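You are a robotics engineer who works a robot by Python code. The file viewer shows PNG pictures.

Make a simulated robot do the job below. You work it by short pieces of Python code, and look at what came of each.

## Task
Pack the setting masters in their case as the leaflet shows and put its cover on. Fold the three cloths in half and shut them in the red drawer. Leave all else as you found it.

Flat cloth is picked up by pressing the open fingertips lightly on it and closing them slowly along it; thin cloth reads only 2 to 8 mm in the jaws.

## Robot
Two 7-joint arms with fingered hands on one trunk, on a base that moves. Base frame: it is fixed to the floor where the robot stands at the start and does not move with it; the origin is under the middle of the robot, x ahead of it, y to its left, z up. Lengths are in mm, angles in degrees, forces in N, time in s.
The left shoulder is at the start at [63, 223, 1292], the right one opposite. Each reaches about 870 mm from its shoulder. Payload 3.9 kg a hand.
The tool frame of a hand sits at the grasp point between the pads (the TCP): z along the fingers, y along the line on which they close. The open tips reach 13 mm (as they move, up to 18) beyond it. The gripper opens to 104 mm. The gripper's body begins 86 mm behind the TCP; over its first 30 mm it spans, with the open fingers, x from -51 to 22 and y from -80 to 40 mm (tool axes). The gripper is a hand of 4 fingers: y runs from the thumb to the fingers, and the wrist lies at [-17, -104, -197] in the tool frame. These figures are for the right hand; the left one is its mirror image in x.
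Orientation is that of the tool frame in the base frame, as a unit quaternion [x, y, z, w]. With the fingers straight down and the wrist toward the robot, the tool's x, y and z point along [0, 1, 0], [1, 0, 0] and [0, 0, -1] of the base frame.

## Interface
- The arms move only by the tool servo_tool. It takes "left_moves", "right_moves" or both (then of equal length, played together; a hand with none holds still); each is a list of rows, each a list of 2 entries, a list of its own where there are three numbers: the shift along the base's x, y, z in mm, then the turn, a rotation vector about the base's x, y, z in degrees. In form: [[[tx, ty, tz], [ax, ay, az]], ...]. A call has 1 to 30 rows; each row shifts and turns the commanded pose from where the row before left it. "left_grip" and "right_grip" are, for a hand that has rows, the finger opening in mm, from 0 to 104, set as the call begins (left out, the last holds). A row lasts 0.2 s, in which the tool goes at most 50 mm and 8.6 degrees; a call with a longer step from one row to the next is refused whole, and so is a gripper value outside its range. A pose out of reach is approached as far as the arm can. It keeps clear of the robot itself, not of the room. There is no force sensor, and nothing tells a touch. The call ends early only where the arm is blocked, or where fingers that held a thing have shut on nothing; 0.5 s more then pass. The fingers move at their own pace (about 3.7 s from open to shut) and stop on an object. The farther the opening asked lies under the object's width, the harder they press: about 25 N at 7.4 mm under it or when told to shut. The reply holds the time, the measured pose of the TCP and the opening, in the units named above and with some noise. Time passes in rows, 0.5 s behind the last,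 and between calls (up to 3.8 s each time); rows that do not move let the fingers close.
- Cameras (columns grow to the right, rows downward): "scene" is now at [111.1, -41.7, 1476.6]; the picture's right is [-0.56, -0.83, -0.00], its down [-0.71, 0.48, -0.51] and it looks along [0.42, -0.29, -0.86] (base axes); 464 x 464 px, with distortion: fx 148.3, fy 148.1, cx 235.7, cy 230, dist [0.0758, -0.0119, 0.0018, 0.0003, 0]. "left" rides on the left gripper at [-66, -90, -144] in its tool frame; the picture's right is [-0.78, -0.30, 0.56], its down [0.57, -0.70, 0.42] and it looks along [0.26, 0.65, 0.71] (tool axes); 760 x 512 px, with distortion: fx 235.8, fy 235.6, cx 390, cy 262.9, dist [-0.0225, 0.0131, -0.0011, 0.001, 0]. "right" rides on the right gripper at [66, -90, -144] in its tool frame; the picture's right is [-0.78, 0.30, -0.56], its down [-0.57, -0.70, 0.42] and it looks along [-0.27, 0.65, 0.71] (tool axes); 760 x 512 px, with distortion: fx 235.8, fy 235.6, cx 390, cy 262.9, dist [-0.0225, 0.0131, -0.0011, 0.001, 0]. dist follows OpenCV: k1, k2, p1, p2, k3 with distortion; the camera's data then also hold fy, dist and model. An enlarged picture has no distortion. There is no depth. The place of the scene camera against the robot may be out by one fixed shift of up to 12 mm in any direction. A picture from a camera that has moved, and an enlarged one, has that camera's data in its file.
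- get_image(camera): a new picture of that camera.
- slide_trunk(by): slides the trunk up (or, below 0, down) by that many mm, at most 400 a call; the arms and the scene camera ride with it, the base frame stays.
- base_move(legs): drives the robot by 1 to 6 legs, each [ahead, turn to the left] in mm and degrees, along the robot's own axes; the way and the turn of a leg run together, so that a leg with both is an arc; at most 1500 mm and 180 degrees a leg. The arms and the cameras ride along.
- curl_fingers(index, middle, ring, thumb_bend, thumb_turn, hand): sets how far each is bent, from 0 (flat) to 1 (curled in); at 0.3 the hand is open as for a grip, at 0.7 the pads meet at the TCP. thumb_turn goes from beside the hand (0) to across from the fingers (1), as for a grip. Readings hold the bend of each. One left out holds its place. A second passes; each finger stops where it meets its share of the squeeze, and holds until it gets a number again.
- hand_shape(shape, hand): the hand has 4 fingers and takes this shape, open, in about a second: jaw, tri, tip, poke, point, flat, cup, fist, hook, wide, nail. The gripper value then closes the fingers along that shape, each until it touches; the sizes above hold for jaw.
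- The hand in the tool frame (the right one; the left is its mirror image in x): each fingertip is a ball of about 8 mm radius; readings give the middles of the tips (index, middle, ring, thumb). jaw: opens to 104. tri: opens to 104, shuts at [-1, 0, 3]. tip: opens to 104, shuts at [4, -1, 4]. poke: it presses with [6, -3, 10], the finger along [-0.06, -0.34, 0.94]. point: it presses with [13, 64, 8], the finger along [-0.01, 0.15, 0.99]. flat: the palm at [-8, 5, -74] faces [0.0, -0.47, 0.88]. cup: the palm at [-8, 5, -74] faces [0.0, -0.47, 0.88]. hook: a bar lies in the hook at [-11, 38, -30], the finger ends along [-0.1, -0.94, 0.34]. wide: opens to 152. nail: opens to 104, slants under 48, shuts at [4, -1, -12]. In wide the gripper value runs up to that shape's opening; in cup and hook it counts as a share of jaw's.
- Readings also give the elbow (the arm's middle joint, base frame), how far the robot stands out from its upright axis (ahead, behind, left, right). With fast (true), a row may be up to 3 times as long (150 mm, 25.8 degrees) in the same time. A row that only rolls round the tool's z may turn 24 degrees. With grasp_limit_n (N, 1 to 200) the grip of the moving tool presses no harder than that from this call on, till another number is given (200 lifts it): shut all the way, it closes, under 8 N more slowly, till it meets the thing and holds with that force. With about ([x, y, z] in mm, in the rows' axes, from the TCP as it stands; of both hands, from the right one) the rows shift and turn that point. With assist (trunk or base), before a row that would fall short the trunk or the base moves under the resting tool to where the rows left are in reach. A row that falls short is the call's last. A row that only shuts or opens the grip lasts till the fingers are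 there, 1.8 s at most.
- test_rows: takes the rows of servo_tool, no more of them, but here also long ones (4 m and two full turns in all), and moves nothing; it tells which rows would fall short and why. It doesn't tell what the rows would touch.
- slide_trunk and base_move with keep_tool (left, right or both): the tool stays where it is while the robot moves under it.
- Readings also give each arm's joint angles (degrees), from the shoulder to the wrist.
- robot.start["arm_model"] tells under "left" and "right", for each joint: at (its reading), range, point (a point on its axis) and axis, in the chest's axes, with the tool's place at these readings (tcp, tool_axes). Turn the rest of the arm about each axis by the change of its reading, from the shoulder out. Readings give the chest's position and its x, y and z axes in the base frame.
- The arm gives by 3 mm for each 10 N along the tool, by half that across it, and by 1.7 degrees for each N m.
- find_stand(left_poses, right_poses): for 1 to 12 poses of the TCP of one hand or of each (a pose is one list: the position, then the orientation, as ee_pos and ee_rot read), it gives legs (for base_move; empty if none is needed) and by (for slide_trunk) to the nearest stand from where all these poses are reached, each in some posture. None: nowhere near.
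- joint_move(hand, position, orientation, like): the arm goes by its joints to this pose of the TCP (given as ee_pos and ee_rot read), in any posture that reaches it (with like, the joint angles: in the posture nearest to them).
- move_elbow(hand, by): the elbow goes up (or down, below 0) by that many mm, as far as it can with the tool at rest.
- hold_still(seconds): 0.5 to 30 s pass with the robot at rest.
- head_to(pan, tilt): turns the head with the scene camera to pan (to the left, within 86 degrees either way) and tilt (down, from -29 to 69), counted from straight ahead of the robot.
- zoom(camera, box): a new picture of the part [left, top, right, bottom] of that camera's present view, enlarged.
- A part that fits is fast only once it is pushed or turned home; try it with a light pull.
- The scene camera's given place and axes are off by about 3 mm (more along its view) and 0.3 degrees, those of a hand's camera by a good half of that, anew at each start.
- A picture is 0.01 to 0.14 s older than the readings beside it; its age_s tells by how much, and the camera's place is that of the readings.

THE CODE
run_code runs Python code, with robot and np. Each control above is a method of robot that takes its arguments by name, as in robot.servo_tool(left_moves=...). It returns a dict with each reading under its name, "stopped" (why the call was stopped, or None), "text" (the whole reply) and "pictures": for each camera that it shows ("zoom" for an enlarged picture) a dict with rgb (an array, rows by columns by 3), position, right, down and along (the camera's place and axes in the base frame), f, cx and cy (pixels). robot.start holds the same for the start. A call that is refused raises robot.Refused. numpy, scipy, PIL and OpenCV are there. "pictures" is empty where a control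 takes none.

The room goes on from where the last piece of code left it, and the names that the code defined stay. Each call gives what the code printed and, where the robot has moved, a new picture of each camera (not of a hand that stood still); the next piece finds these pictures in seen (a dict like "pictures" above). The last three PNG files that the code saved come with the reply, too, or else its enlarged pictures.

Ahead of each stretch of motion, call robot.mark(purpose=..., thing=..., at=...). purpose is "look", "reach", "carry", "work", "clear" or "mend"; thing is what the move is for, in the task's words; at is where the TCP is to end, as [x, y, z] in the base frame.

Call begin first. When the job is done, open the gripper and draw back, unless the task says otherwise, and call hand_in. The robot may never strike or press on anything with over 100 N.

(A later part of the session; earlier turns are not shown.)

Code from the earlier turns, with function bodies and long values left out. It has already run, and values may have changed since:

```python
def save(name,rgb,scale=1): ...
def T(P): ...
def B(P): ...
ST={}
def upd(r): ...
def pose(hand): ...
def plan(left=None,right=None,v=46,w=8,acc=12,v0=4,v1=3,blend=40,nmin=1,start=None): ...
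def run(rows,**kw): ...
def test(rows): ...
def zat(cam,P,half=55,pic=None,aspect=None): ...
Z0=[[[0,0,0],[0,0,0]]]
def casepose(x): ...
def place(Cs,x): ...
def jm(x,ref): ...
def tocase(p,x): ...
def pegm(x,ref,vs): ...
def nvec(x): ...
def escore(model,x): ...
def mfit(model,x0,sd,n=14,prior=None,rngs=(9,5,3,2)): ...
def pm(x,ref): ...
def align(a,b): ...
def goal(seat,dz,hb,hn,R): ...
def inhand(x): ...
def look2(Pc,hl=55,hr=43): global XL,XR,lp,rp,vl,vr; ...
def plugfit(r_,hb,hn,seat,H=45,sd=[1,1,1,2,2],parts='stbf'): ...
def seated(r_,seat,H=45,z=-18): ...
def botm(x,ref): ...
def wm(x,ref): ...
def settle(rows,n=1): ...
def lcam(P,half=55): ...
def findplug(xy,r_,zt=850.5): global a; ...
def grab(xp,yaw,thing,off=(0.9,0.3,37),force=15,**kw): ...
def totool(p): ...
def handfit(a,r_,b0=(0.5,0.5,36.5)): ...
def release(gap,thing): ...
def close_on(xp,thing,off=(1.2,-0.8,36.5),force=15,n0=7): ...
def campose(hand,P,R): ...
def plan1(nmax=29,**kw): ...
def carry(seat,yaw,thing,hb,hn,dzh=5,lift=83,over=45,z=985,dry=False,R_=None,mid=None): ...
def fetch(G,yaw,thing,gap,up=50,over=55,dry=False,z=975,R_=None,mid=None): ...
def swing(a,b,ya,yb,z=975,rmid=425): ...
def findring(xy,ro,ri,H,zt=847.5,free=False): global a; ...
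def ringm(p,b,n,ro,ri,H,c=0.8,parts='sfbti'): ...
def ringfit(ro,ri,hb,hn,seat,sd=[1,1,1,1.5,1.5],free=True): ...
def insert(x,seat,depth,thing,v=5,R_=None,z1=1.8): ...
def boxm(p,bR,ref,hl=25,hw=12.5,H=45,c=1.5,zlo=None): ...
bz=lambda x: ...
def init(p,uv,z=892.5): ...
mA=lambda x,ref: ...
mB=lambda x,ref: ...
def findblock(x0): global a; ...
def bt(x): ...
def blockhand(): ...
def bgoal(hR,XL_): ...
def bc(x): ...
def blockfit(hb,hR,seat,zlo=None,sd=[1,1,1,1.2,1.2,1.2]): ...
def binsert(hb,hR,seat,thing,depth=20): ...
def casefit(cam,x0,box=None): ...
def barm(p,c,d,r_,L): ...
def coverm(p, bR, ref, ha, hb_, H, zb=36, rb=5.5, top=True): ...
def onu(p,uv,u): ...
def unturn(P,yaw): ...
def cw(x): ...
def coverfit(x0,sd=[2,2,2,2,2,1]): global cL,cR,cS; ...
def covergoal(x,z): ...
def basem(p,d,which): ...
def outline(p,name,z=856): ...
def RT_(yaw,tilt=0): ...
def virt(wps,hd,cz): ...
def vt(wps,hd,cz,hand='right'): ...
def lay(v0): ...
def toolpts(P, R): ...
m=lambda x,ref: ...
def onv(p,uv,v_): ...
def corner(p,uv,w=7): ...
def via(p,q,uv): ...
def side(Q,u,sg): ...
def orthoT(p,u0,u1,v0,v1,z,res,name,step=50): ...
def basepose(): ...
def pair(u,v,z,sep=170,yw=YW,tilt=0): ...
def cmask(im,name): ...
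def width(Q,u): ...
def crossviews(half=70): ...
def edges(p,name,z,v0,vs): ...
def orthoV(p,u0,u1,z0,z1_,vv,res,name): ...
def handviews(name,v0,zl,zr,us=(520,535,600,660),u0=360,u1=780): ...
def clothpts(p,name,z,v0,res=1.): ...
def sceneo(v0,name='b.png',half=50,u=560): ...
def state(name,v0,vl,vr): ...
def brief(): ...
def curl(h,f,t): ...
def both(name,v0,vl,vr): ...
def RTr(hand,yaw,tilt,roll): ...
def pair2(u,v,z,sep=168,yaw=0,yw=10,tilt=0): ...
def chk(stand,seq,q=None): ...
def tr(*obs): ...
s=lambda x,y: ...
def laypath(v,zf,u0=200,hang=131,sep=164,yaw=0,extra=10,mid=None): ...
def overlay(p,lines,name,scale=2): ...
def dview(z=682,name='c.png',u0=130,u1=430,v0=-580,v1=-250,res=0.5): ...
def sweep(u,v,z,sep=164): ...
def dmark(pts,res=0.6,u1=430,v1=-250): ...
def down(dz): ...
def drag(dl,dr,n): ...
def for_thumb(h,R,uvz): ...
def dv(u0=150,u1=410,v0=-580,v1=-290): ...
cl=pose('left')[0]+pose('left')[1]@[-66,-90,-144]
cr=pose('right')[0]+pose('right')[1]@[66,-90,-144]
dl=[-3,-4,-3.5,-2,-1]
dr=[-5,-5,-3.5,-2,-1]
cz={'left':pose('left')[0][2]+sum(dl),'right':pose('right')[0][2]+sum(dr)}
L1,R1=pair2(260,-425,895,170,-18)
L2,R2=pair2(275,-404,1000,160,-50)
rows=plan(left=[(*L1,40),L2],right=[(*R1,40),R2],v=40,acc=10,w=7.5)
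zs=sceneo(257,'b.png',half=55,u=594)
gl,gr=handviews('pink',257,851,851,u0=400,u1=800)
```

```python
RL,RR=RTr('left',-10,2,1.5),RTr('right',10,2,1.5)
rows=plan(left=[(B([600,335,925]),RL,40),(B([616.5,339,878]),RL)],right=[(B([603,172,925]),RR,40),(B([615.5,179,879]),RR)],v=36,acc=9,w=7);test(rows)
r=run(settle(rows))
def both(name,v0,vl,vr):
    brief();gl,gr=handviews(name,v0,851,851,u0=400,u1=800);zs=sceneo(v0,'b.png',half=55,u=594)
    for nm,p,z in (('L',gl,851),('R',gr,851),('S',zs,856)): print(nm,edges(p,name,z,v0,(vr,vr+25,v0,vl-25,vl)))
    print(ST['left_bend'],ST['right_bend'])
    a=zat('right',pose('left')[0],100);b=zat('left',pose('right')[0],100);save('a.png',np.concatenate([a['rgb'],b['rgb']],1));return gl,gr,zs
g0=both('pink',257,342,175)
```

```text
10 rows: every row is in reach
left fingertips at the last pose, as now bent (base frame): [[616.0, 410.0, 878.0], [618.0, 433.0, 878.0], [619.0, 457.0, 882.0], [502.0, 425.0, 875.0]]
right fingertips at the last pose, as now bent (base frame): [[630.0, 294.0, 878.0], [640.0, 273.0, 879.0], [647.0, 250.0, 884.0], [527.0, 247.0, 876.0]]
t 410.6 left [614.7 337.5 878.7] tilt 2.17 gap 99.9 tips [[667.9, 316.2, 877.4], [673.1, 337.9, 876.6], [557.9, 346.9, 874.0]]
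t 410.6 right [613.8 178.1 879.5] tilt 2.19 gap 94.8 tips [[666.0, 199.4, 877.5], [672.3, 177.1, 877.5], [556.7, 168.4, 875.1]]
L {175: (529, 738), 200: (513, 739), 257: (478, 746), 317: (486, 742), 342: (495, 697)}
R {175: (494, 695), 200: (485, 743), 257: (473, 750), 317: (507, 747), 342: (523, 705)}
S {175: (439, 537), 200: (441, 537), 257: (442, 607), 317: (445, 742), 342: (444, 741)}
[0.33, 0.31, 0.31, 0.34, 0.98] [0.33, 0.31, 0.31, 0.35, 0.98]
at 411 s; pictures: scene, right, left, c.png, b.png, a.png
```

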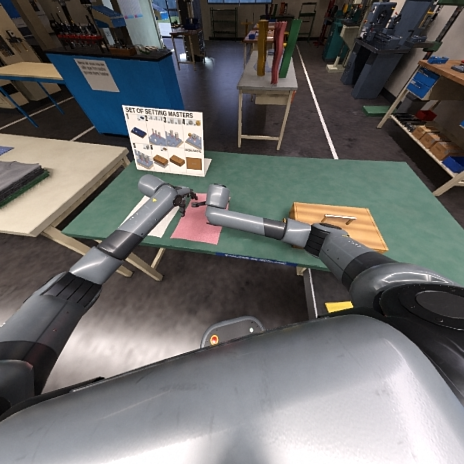

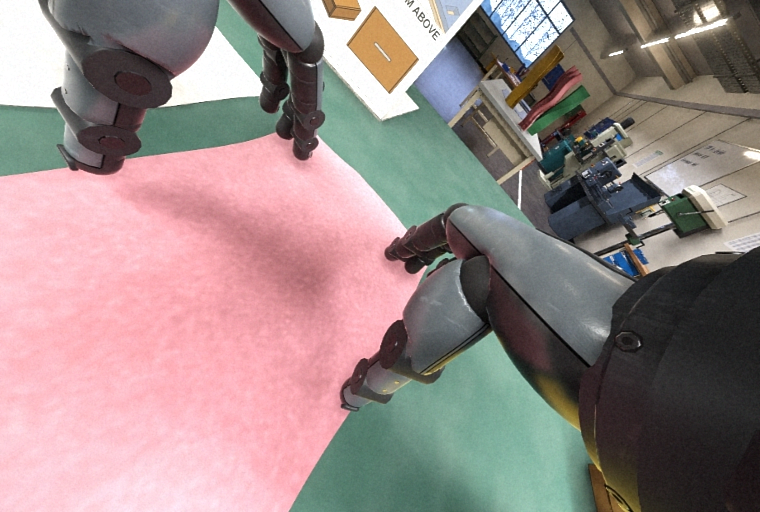

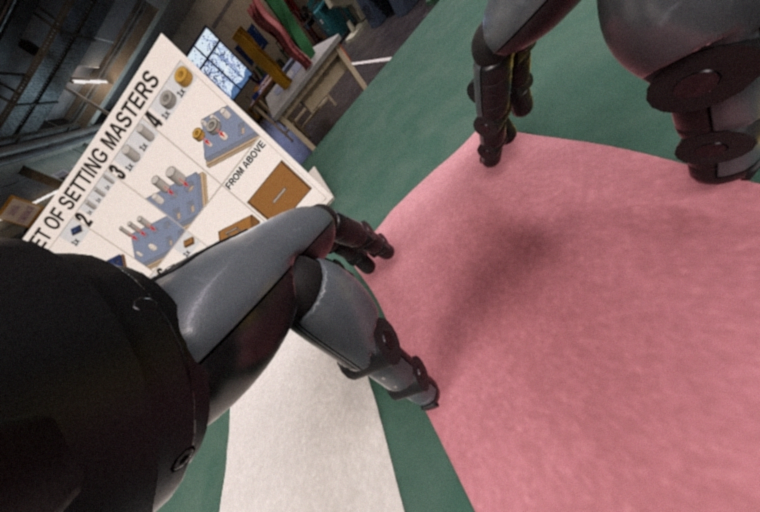

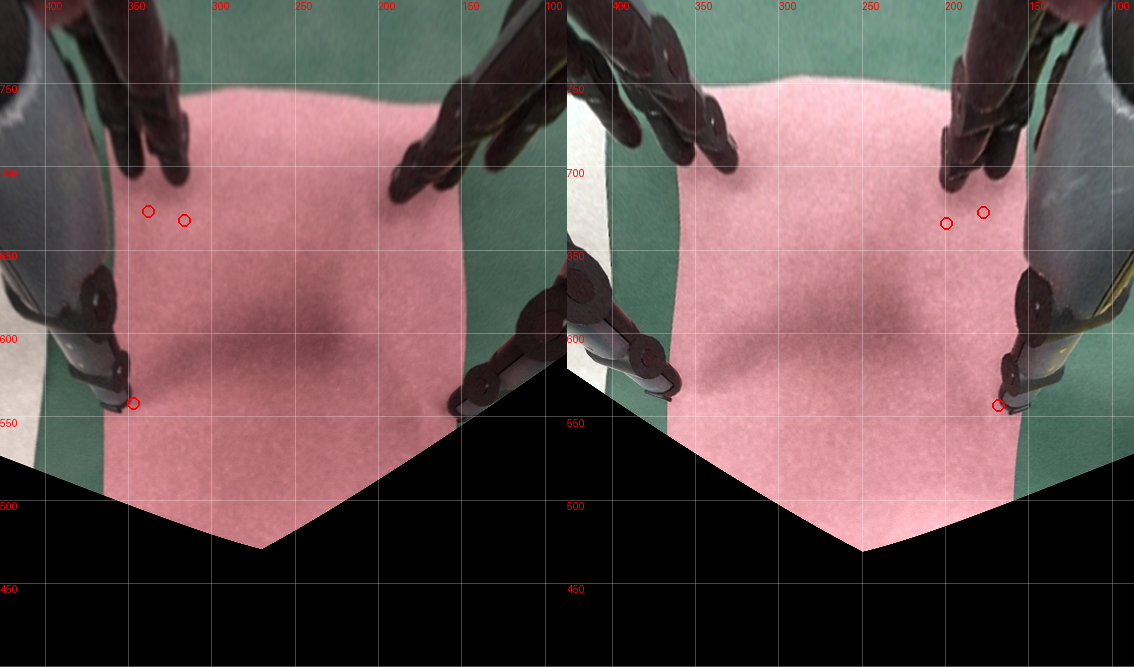

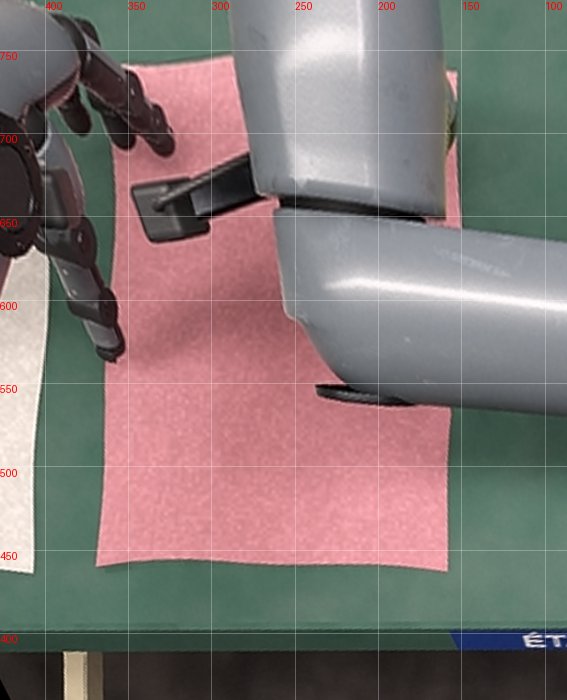

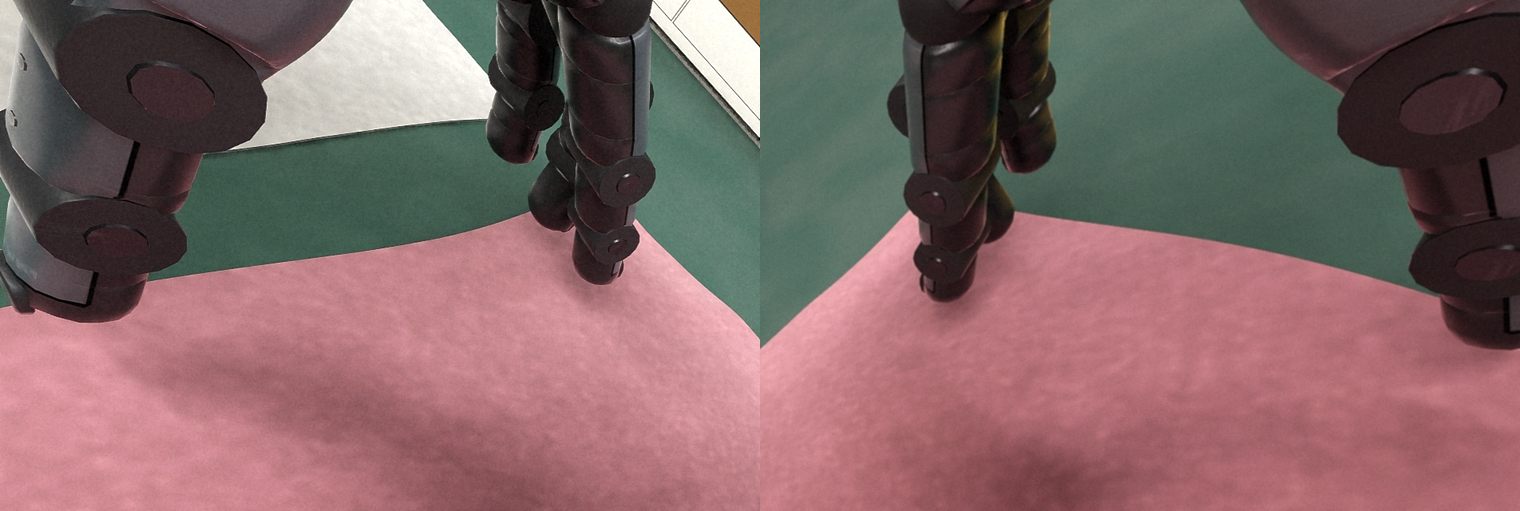

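```python
cz={h:pose(h)[0][2] for h in('left','right')}
dl=[4,6,4.5,3,1.6];dr=[4,5.5,4.3,2.8,1.5]
rows={'left_moves':[[B([.75 if i<2 else 0,0,-z]).tolist(),[0,0,0]] for i,z in enumerate(dl)],'right_moves':[[B([1 if i<2 else 0,.7 if i<2 else 0,-z]).tolist(),[0,0,0]] for i,z in enumerate(dr)]}
cz['left']-=sum(dl);cz['right']-=sum(dr);r=run(rows);d={h:round(pose(h)[0][2]-cz[h],1) for h in cz};print(d)
if min(d.values())<1.6: d=down({h:[max(0,2.3-d[h]),0] for h in d})
brief()
r=curl('right',.6,.58);r=curl('left',.6,.58)
g1=both('pink',257,342,175)
```

```text
{'left': np.float64(2.0), 'right': np.float64(1.9)}
t 411.9 left [616.4 337.9 861.6] tilt 2.00 gap 100.2 tips [[669.6, 316.5, 860.1], [674.9, 338.3, 859.4], [559.6, 347.3, 857.1]]
t 411.9 right [615.8 179.3 863.3] tilt 2.22 gap 94.8 tips [[668.0, 200.6, 861.3], [674.3, 178.4, 861.3], [558.7, 169.6, 858.8]]
t 414.5 left [616.  337.8 862.5] tilt 2.25 gap 24.0 tips [[638.9, 325.3, 858.5], [638.7, 344.1, 859.8], [600.8, 332.6, 861.1]]
t 414.5 right [614.  179.8 865.1] tilt 1.83 gap 36.7 tips [[631.9, 191.6, 860.8], [636.5, 173.1, 861.6], [583.1, 178.1, 861.2]]
L {175: (535, 737), 200: (519, 738), 257: (484, 745), 317: (491, 742), 342: (500, 634)}
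R {175: (498, 637), 200: (488, 742), 257: (476, 749), 317: (511, 746), 342: (526, 745)}
S {175: (466, 526), 200: (468, 526), 257: (469, 647), 317: (476, 620), 342: (479, 637)}
[0.56, 0.6, 0.6, 0.62, 0.97] [0.6, 0.6, 0.6, 0.56, 0.98]
at 415 s; pictures: scene, right, left, c.png, b.png, a.png
```

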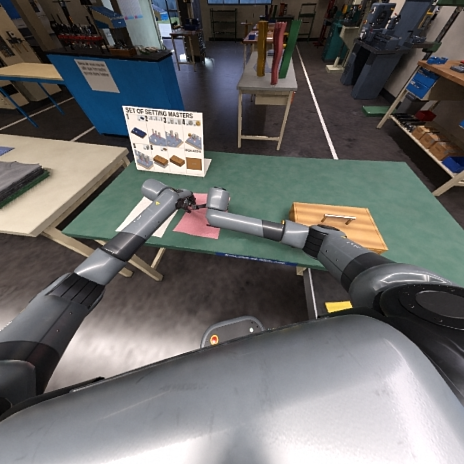

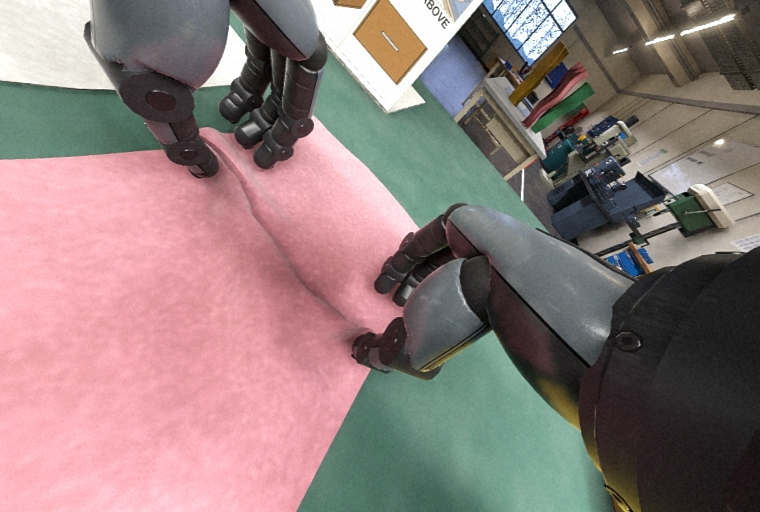

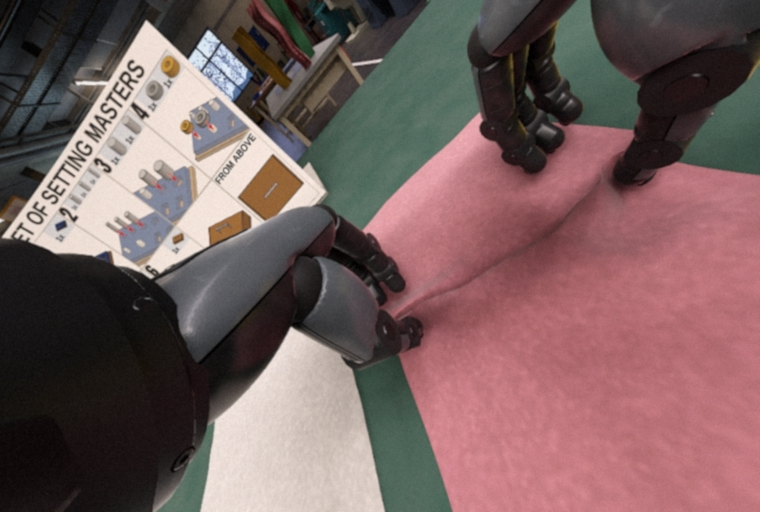

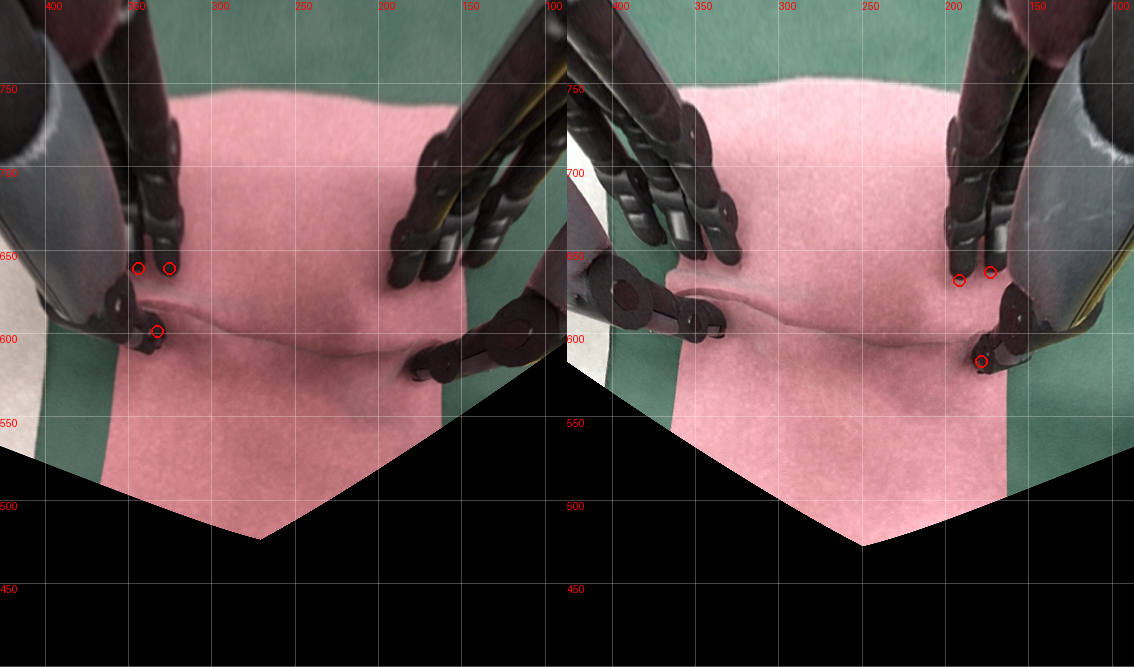

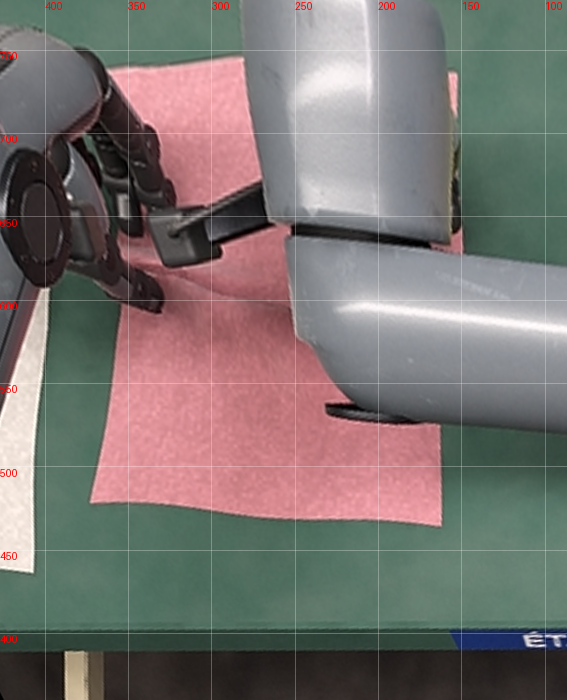

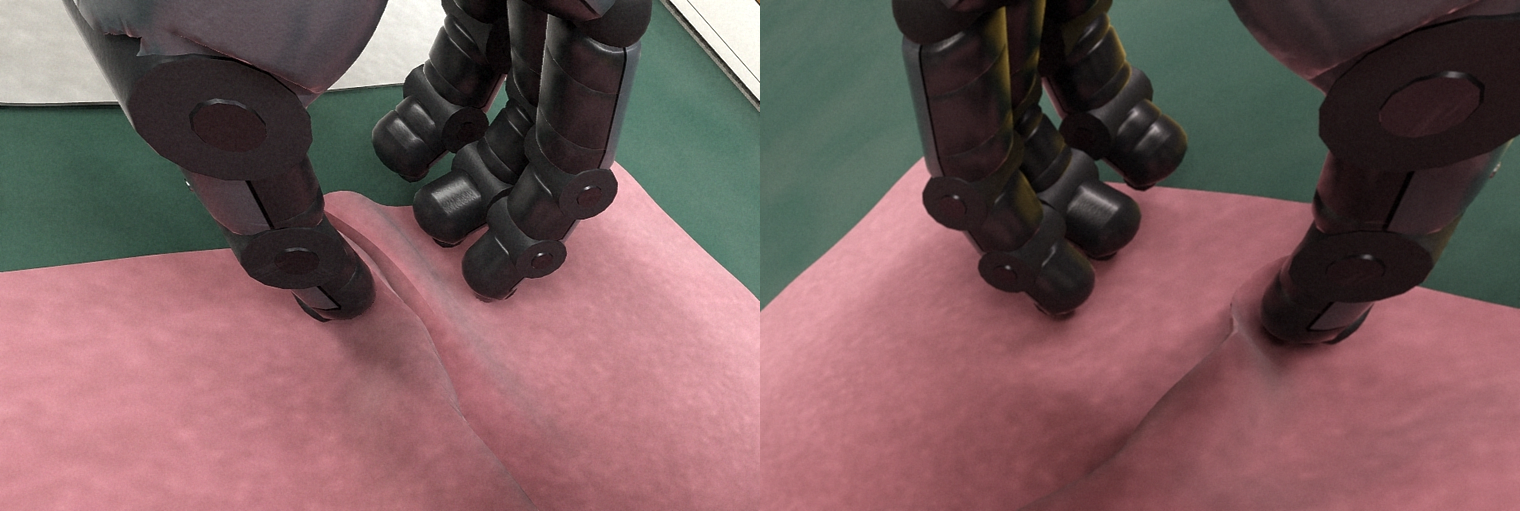

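```python
def gz(cam,P,half,name,sc=1.3,g=.7):
    a=zat(cam,B(P),half);save(name,np.clip(255*(a['rgb']/255.)**g,0,255).astype('uint8'),sc);return a
a=gz('right',[615,340,858],48,'a.png');b=gz('left',[598,180,858],48,'b.png');c=gz('left',[607,325,858],50,'c.png')
```

```text
at 415 s; pictures: a.png, b.png, c.png
```

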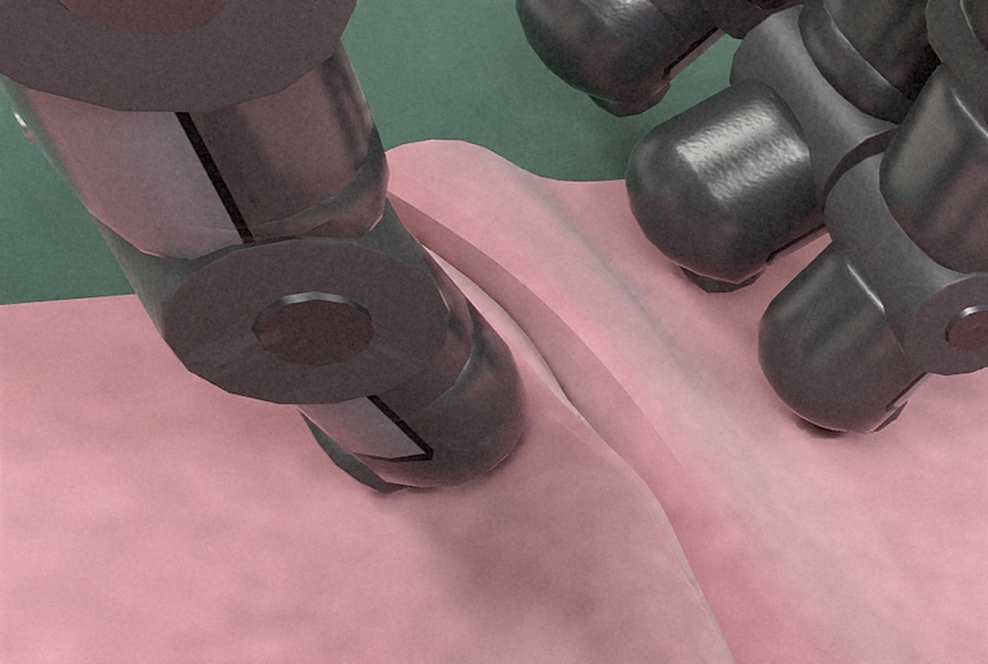

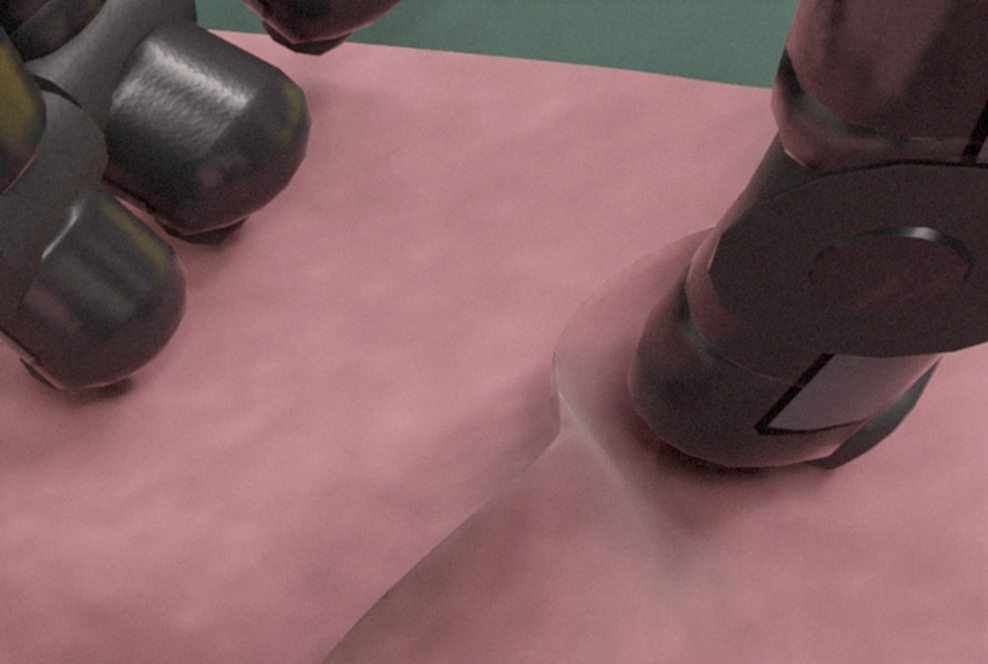

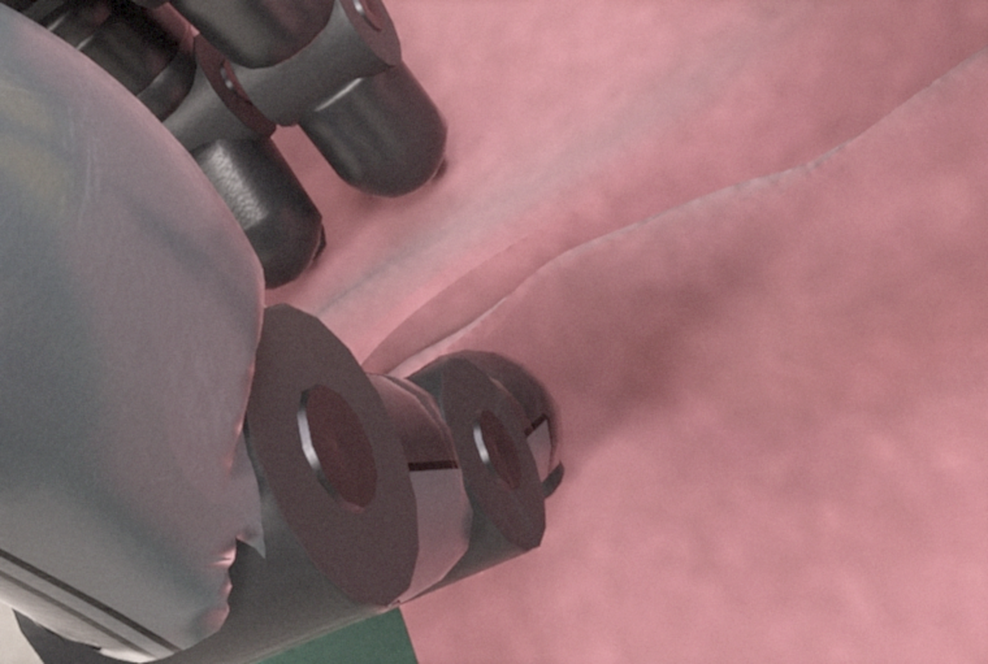

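```python
r=curl('right',.67,.67);r=curl('left',.67,.67);brief()
a=gz('right',[615,340,858],55,'a.png');b=gz('left',[610,180,858],55,'b.png')
gl,gr=handviews('pink',257,851,851,u0=400,u1=800)
```

```text
t 417.6 left [613.  338.1 864.5] tilt 1.76 gap 27.3 tips [[621.9, 328.5, 861.0], [627.2, 347.0, 861.3], [581.6, 338.4, 859.2]]
t 417.6 right [612.7 180.  865.7] tilt 2.15 gap 14.6 tips [[623.2, 189.8, 861.3], [626.5, 170.8, 862.8], [594.7, 182.2, 860.4]]
at 418 s; pictures: scene, right, left, a.png, b.png, c.png
```

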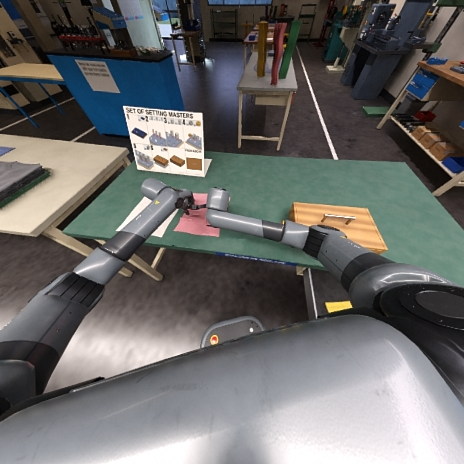

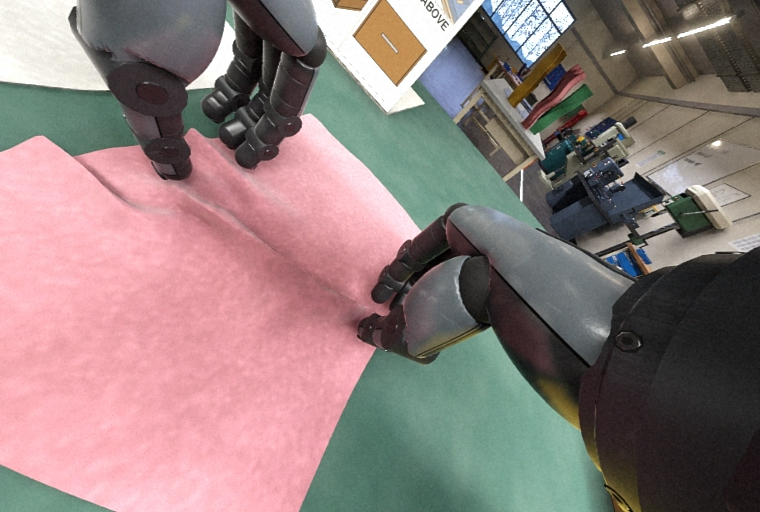

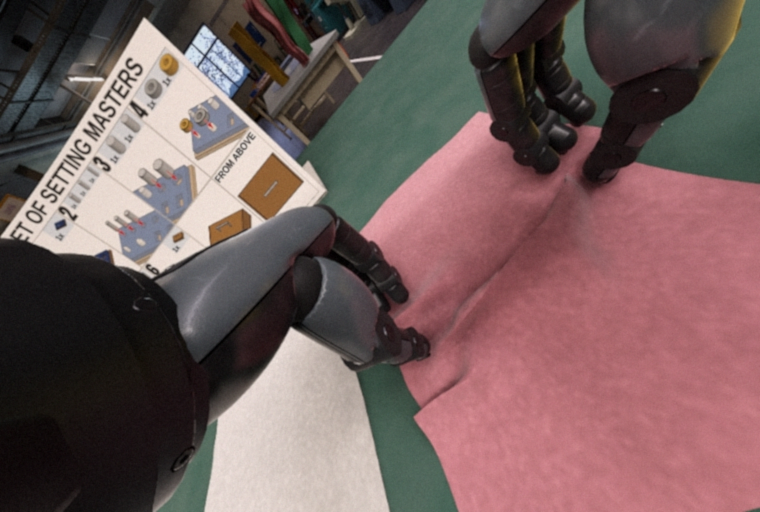

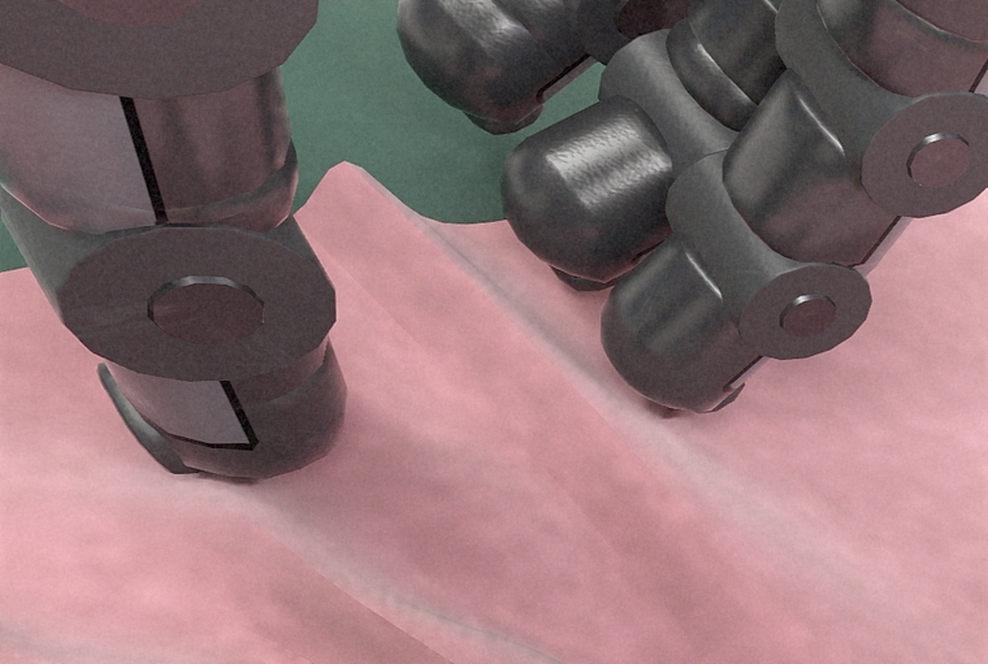

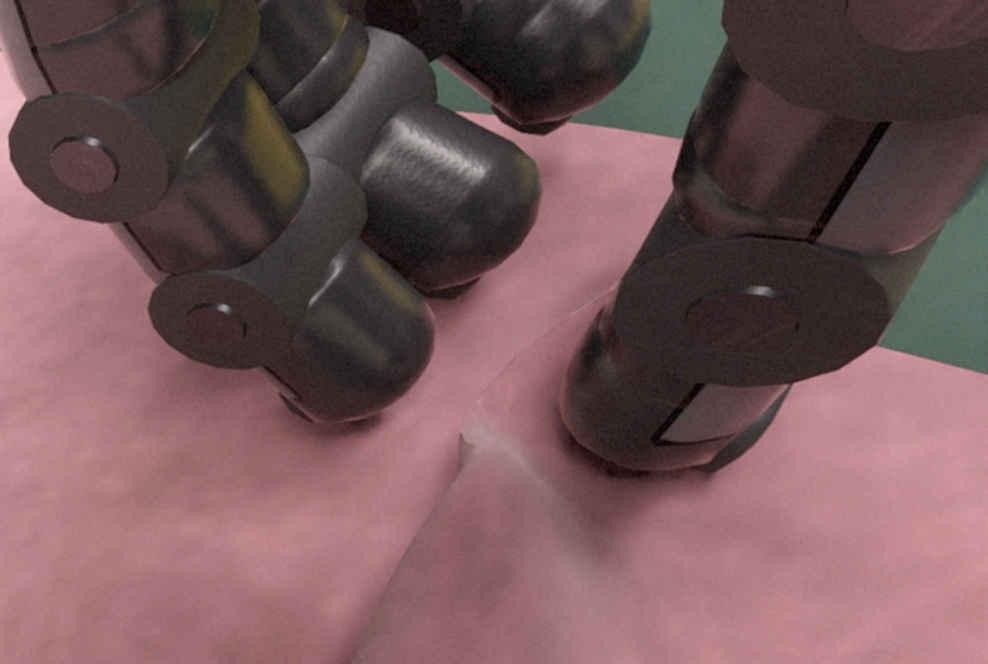

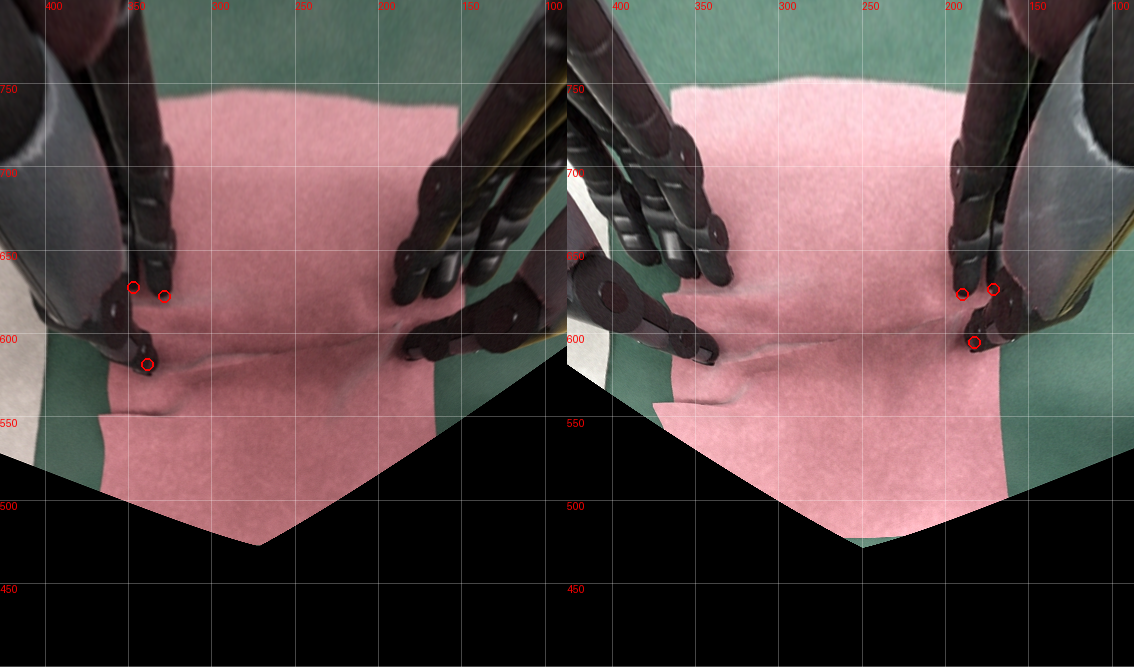

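```python
rows=[[[0,0,-0.05],[0,0,0]]]*7
r=upd(robot.servo_tool(left_moves=rows,right_moves=rows,left_grip=0,right_grip=0));brief()
a=gz('right',[615,340,858],55,'a.png');b=gz('left',[610,180,858],55,'b.png')
gl,gr=handviews('pink',257,851,851,u0=400,u1=800)
```

```text
t 420.5 left [615.6 338.6 863.4] tilt 2.25 gap 0.0 tips [[612.2, 332.6, 860.1], [617.8, 349.0, 860.4], [601.1, 341.2, 859.7]]
t 420.5 right [614.2 180.2 864.7] tilt 2.31 gap 0.0 tips [[616.2, 187.9, 860.9], [618.2, 169.6, 860.9], [601.6, 178.9, 861.6]]
at 424 s; pictures: scene, right, left, a.png, b.png, c.png
```

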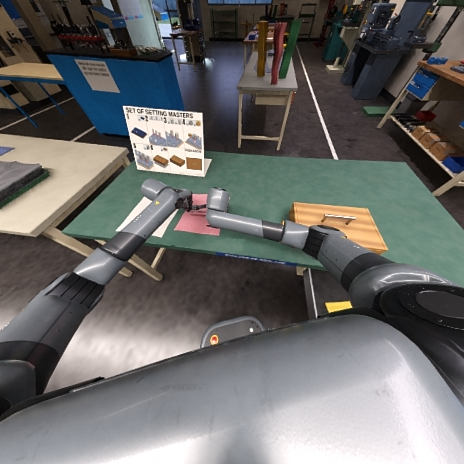

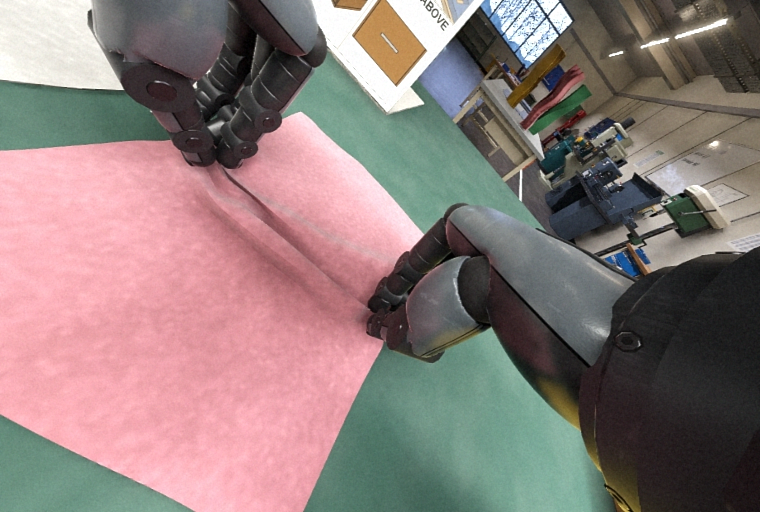

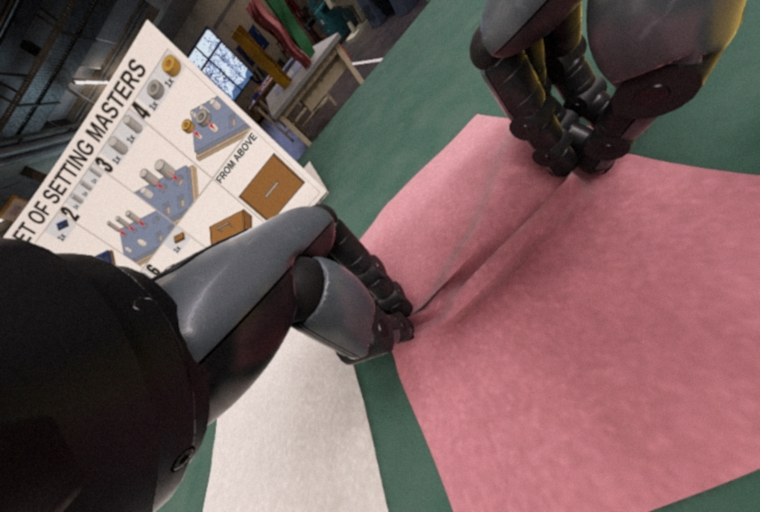

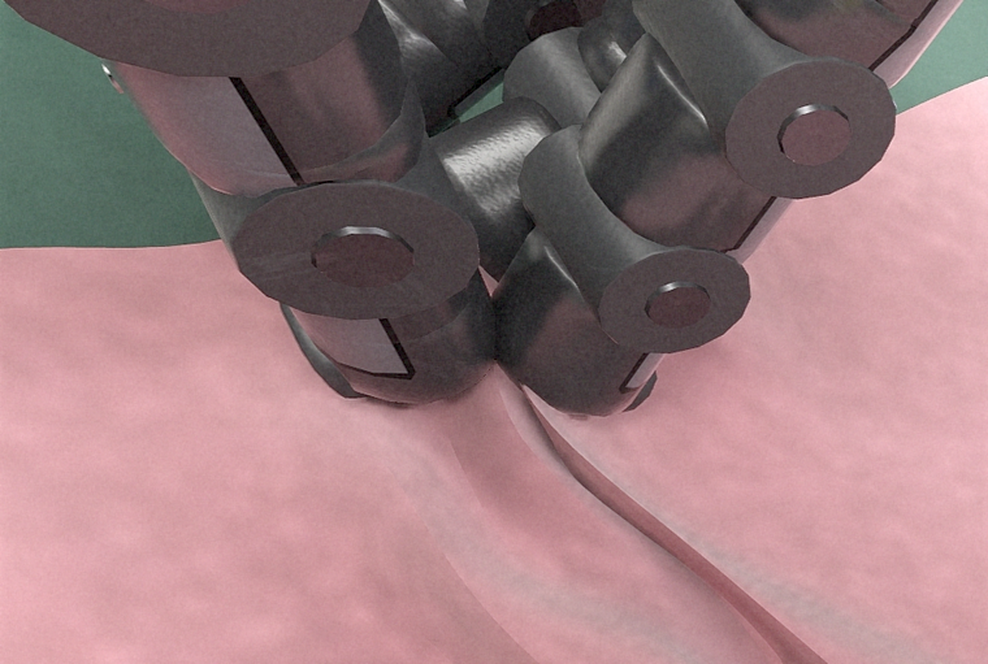

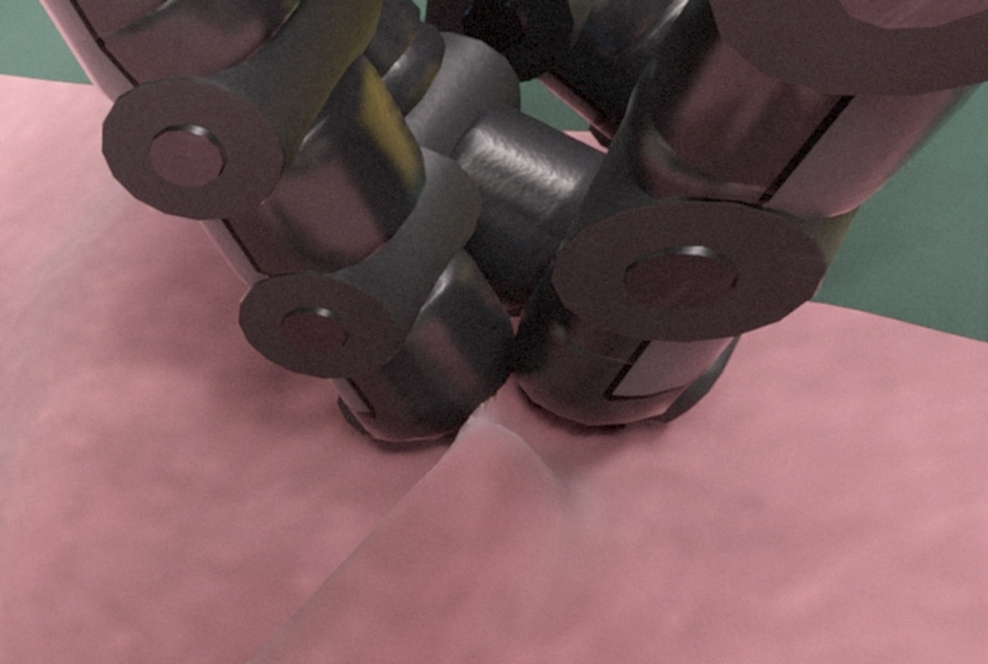

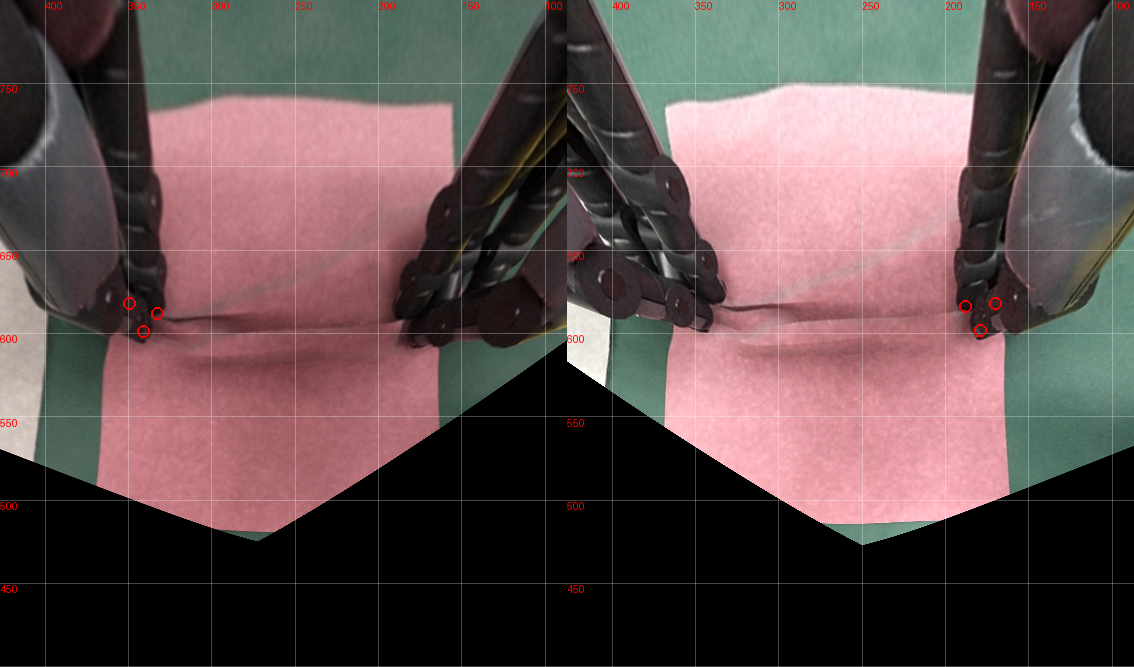

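```python
robot.mark(purpose='work',thing='pink cloth',at=(pose('right')[0]+[0,0,28]).tolist())
rows=[[[0,0,z],[0,0,0]] for z in(3,4,6,7,6,4,1.5)]
r=upd(robot.servo_tool(left_moves=rows,right_moves=rows));brief()
a=gz('right',[612,340,868],75,'a.png');b=gz('left',[610,180,868],75,'b.png')
gl,gr=handviews('pink',257,851,851,u0=400,u1=800)
```

```text
t 425.4 left [616.5 337.8 891.1] tilt 2.09 gap 0.0 tips [[614.4, 331.6, 888.5], [618.6, 348.3, 888.1], [603.0, 340.3, 887.5]]
t 425.4 right [615.9 180.  892.6] tilt 2.22 gap 0.0 tips [[616.9, 187.5, 888.9], [619.9, 169.4, 888.8], [605.3, 178.6, 890.0]]
at 426 s; pictures: scene, right, left, a.png, b.png, c.png
```

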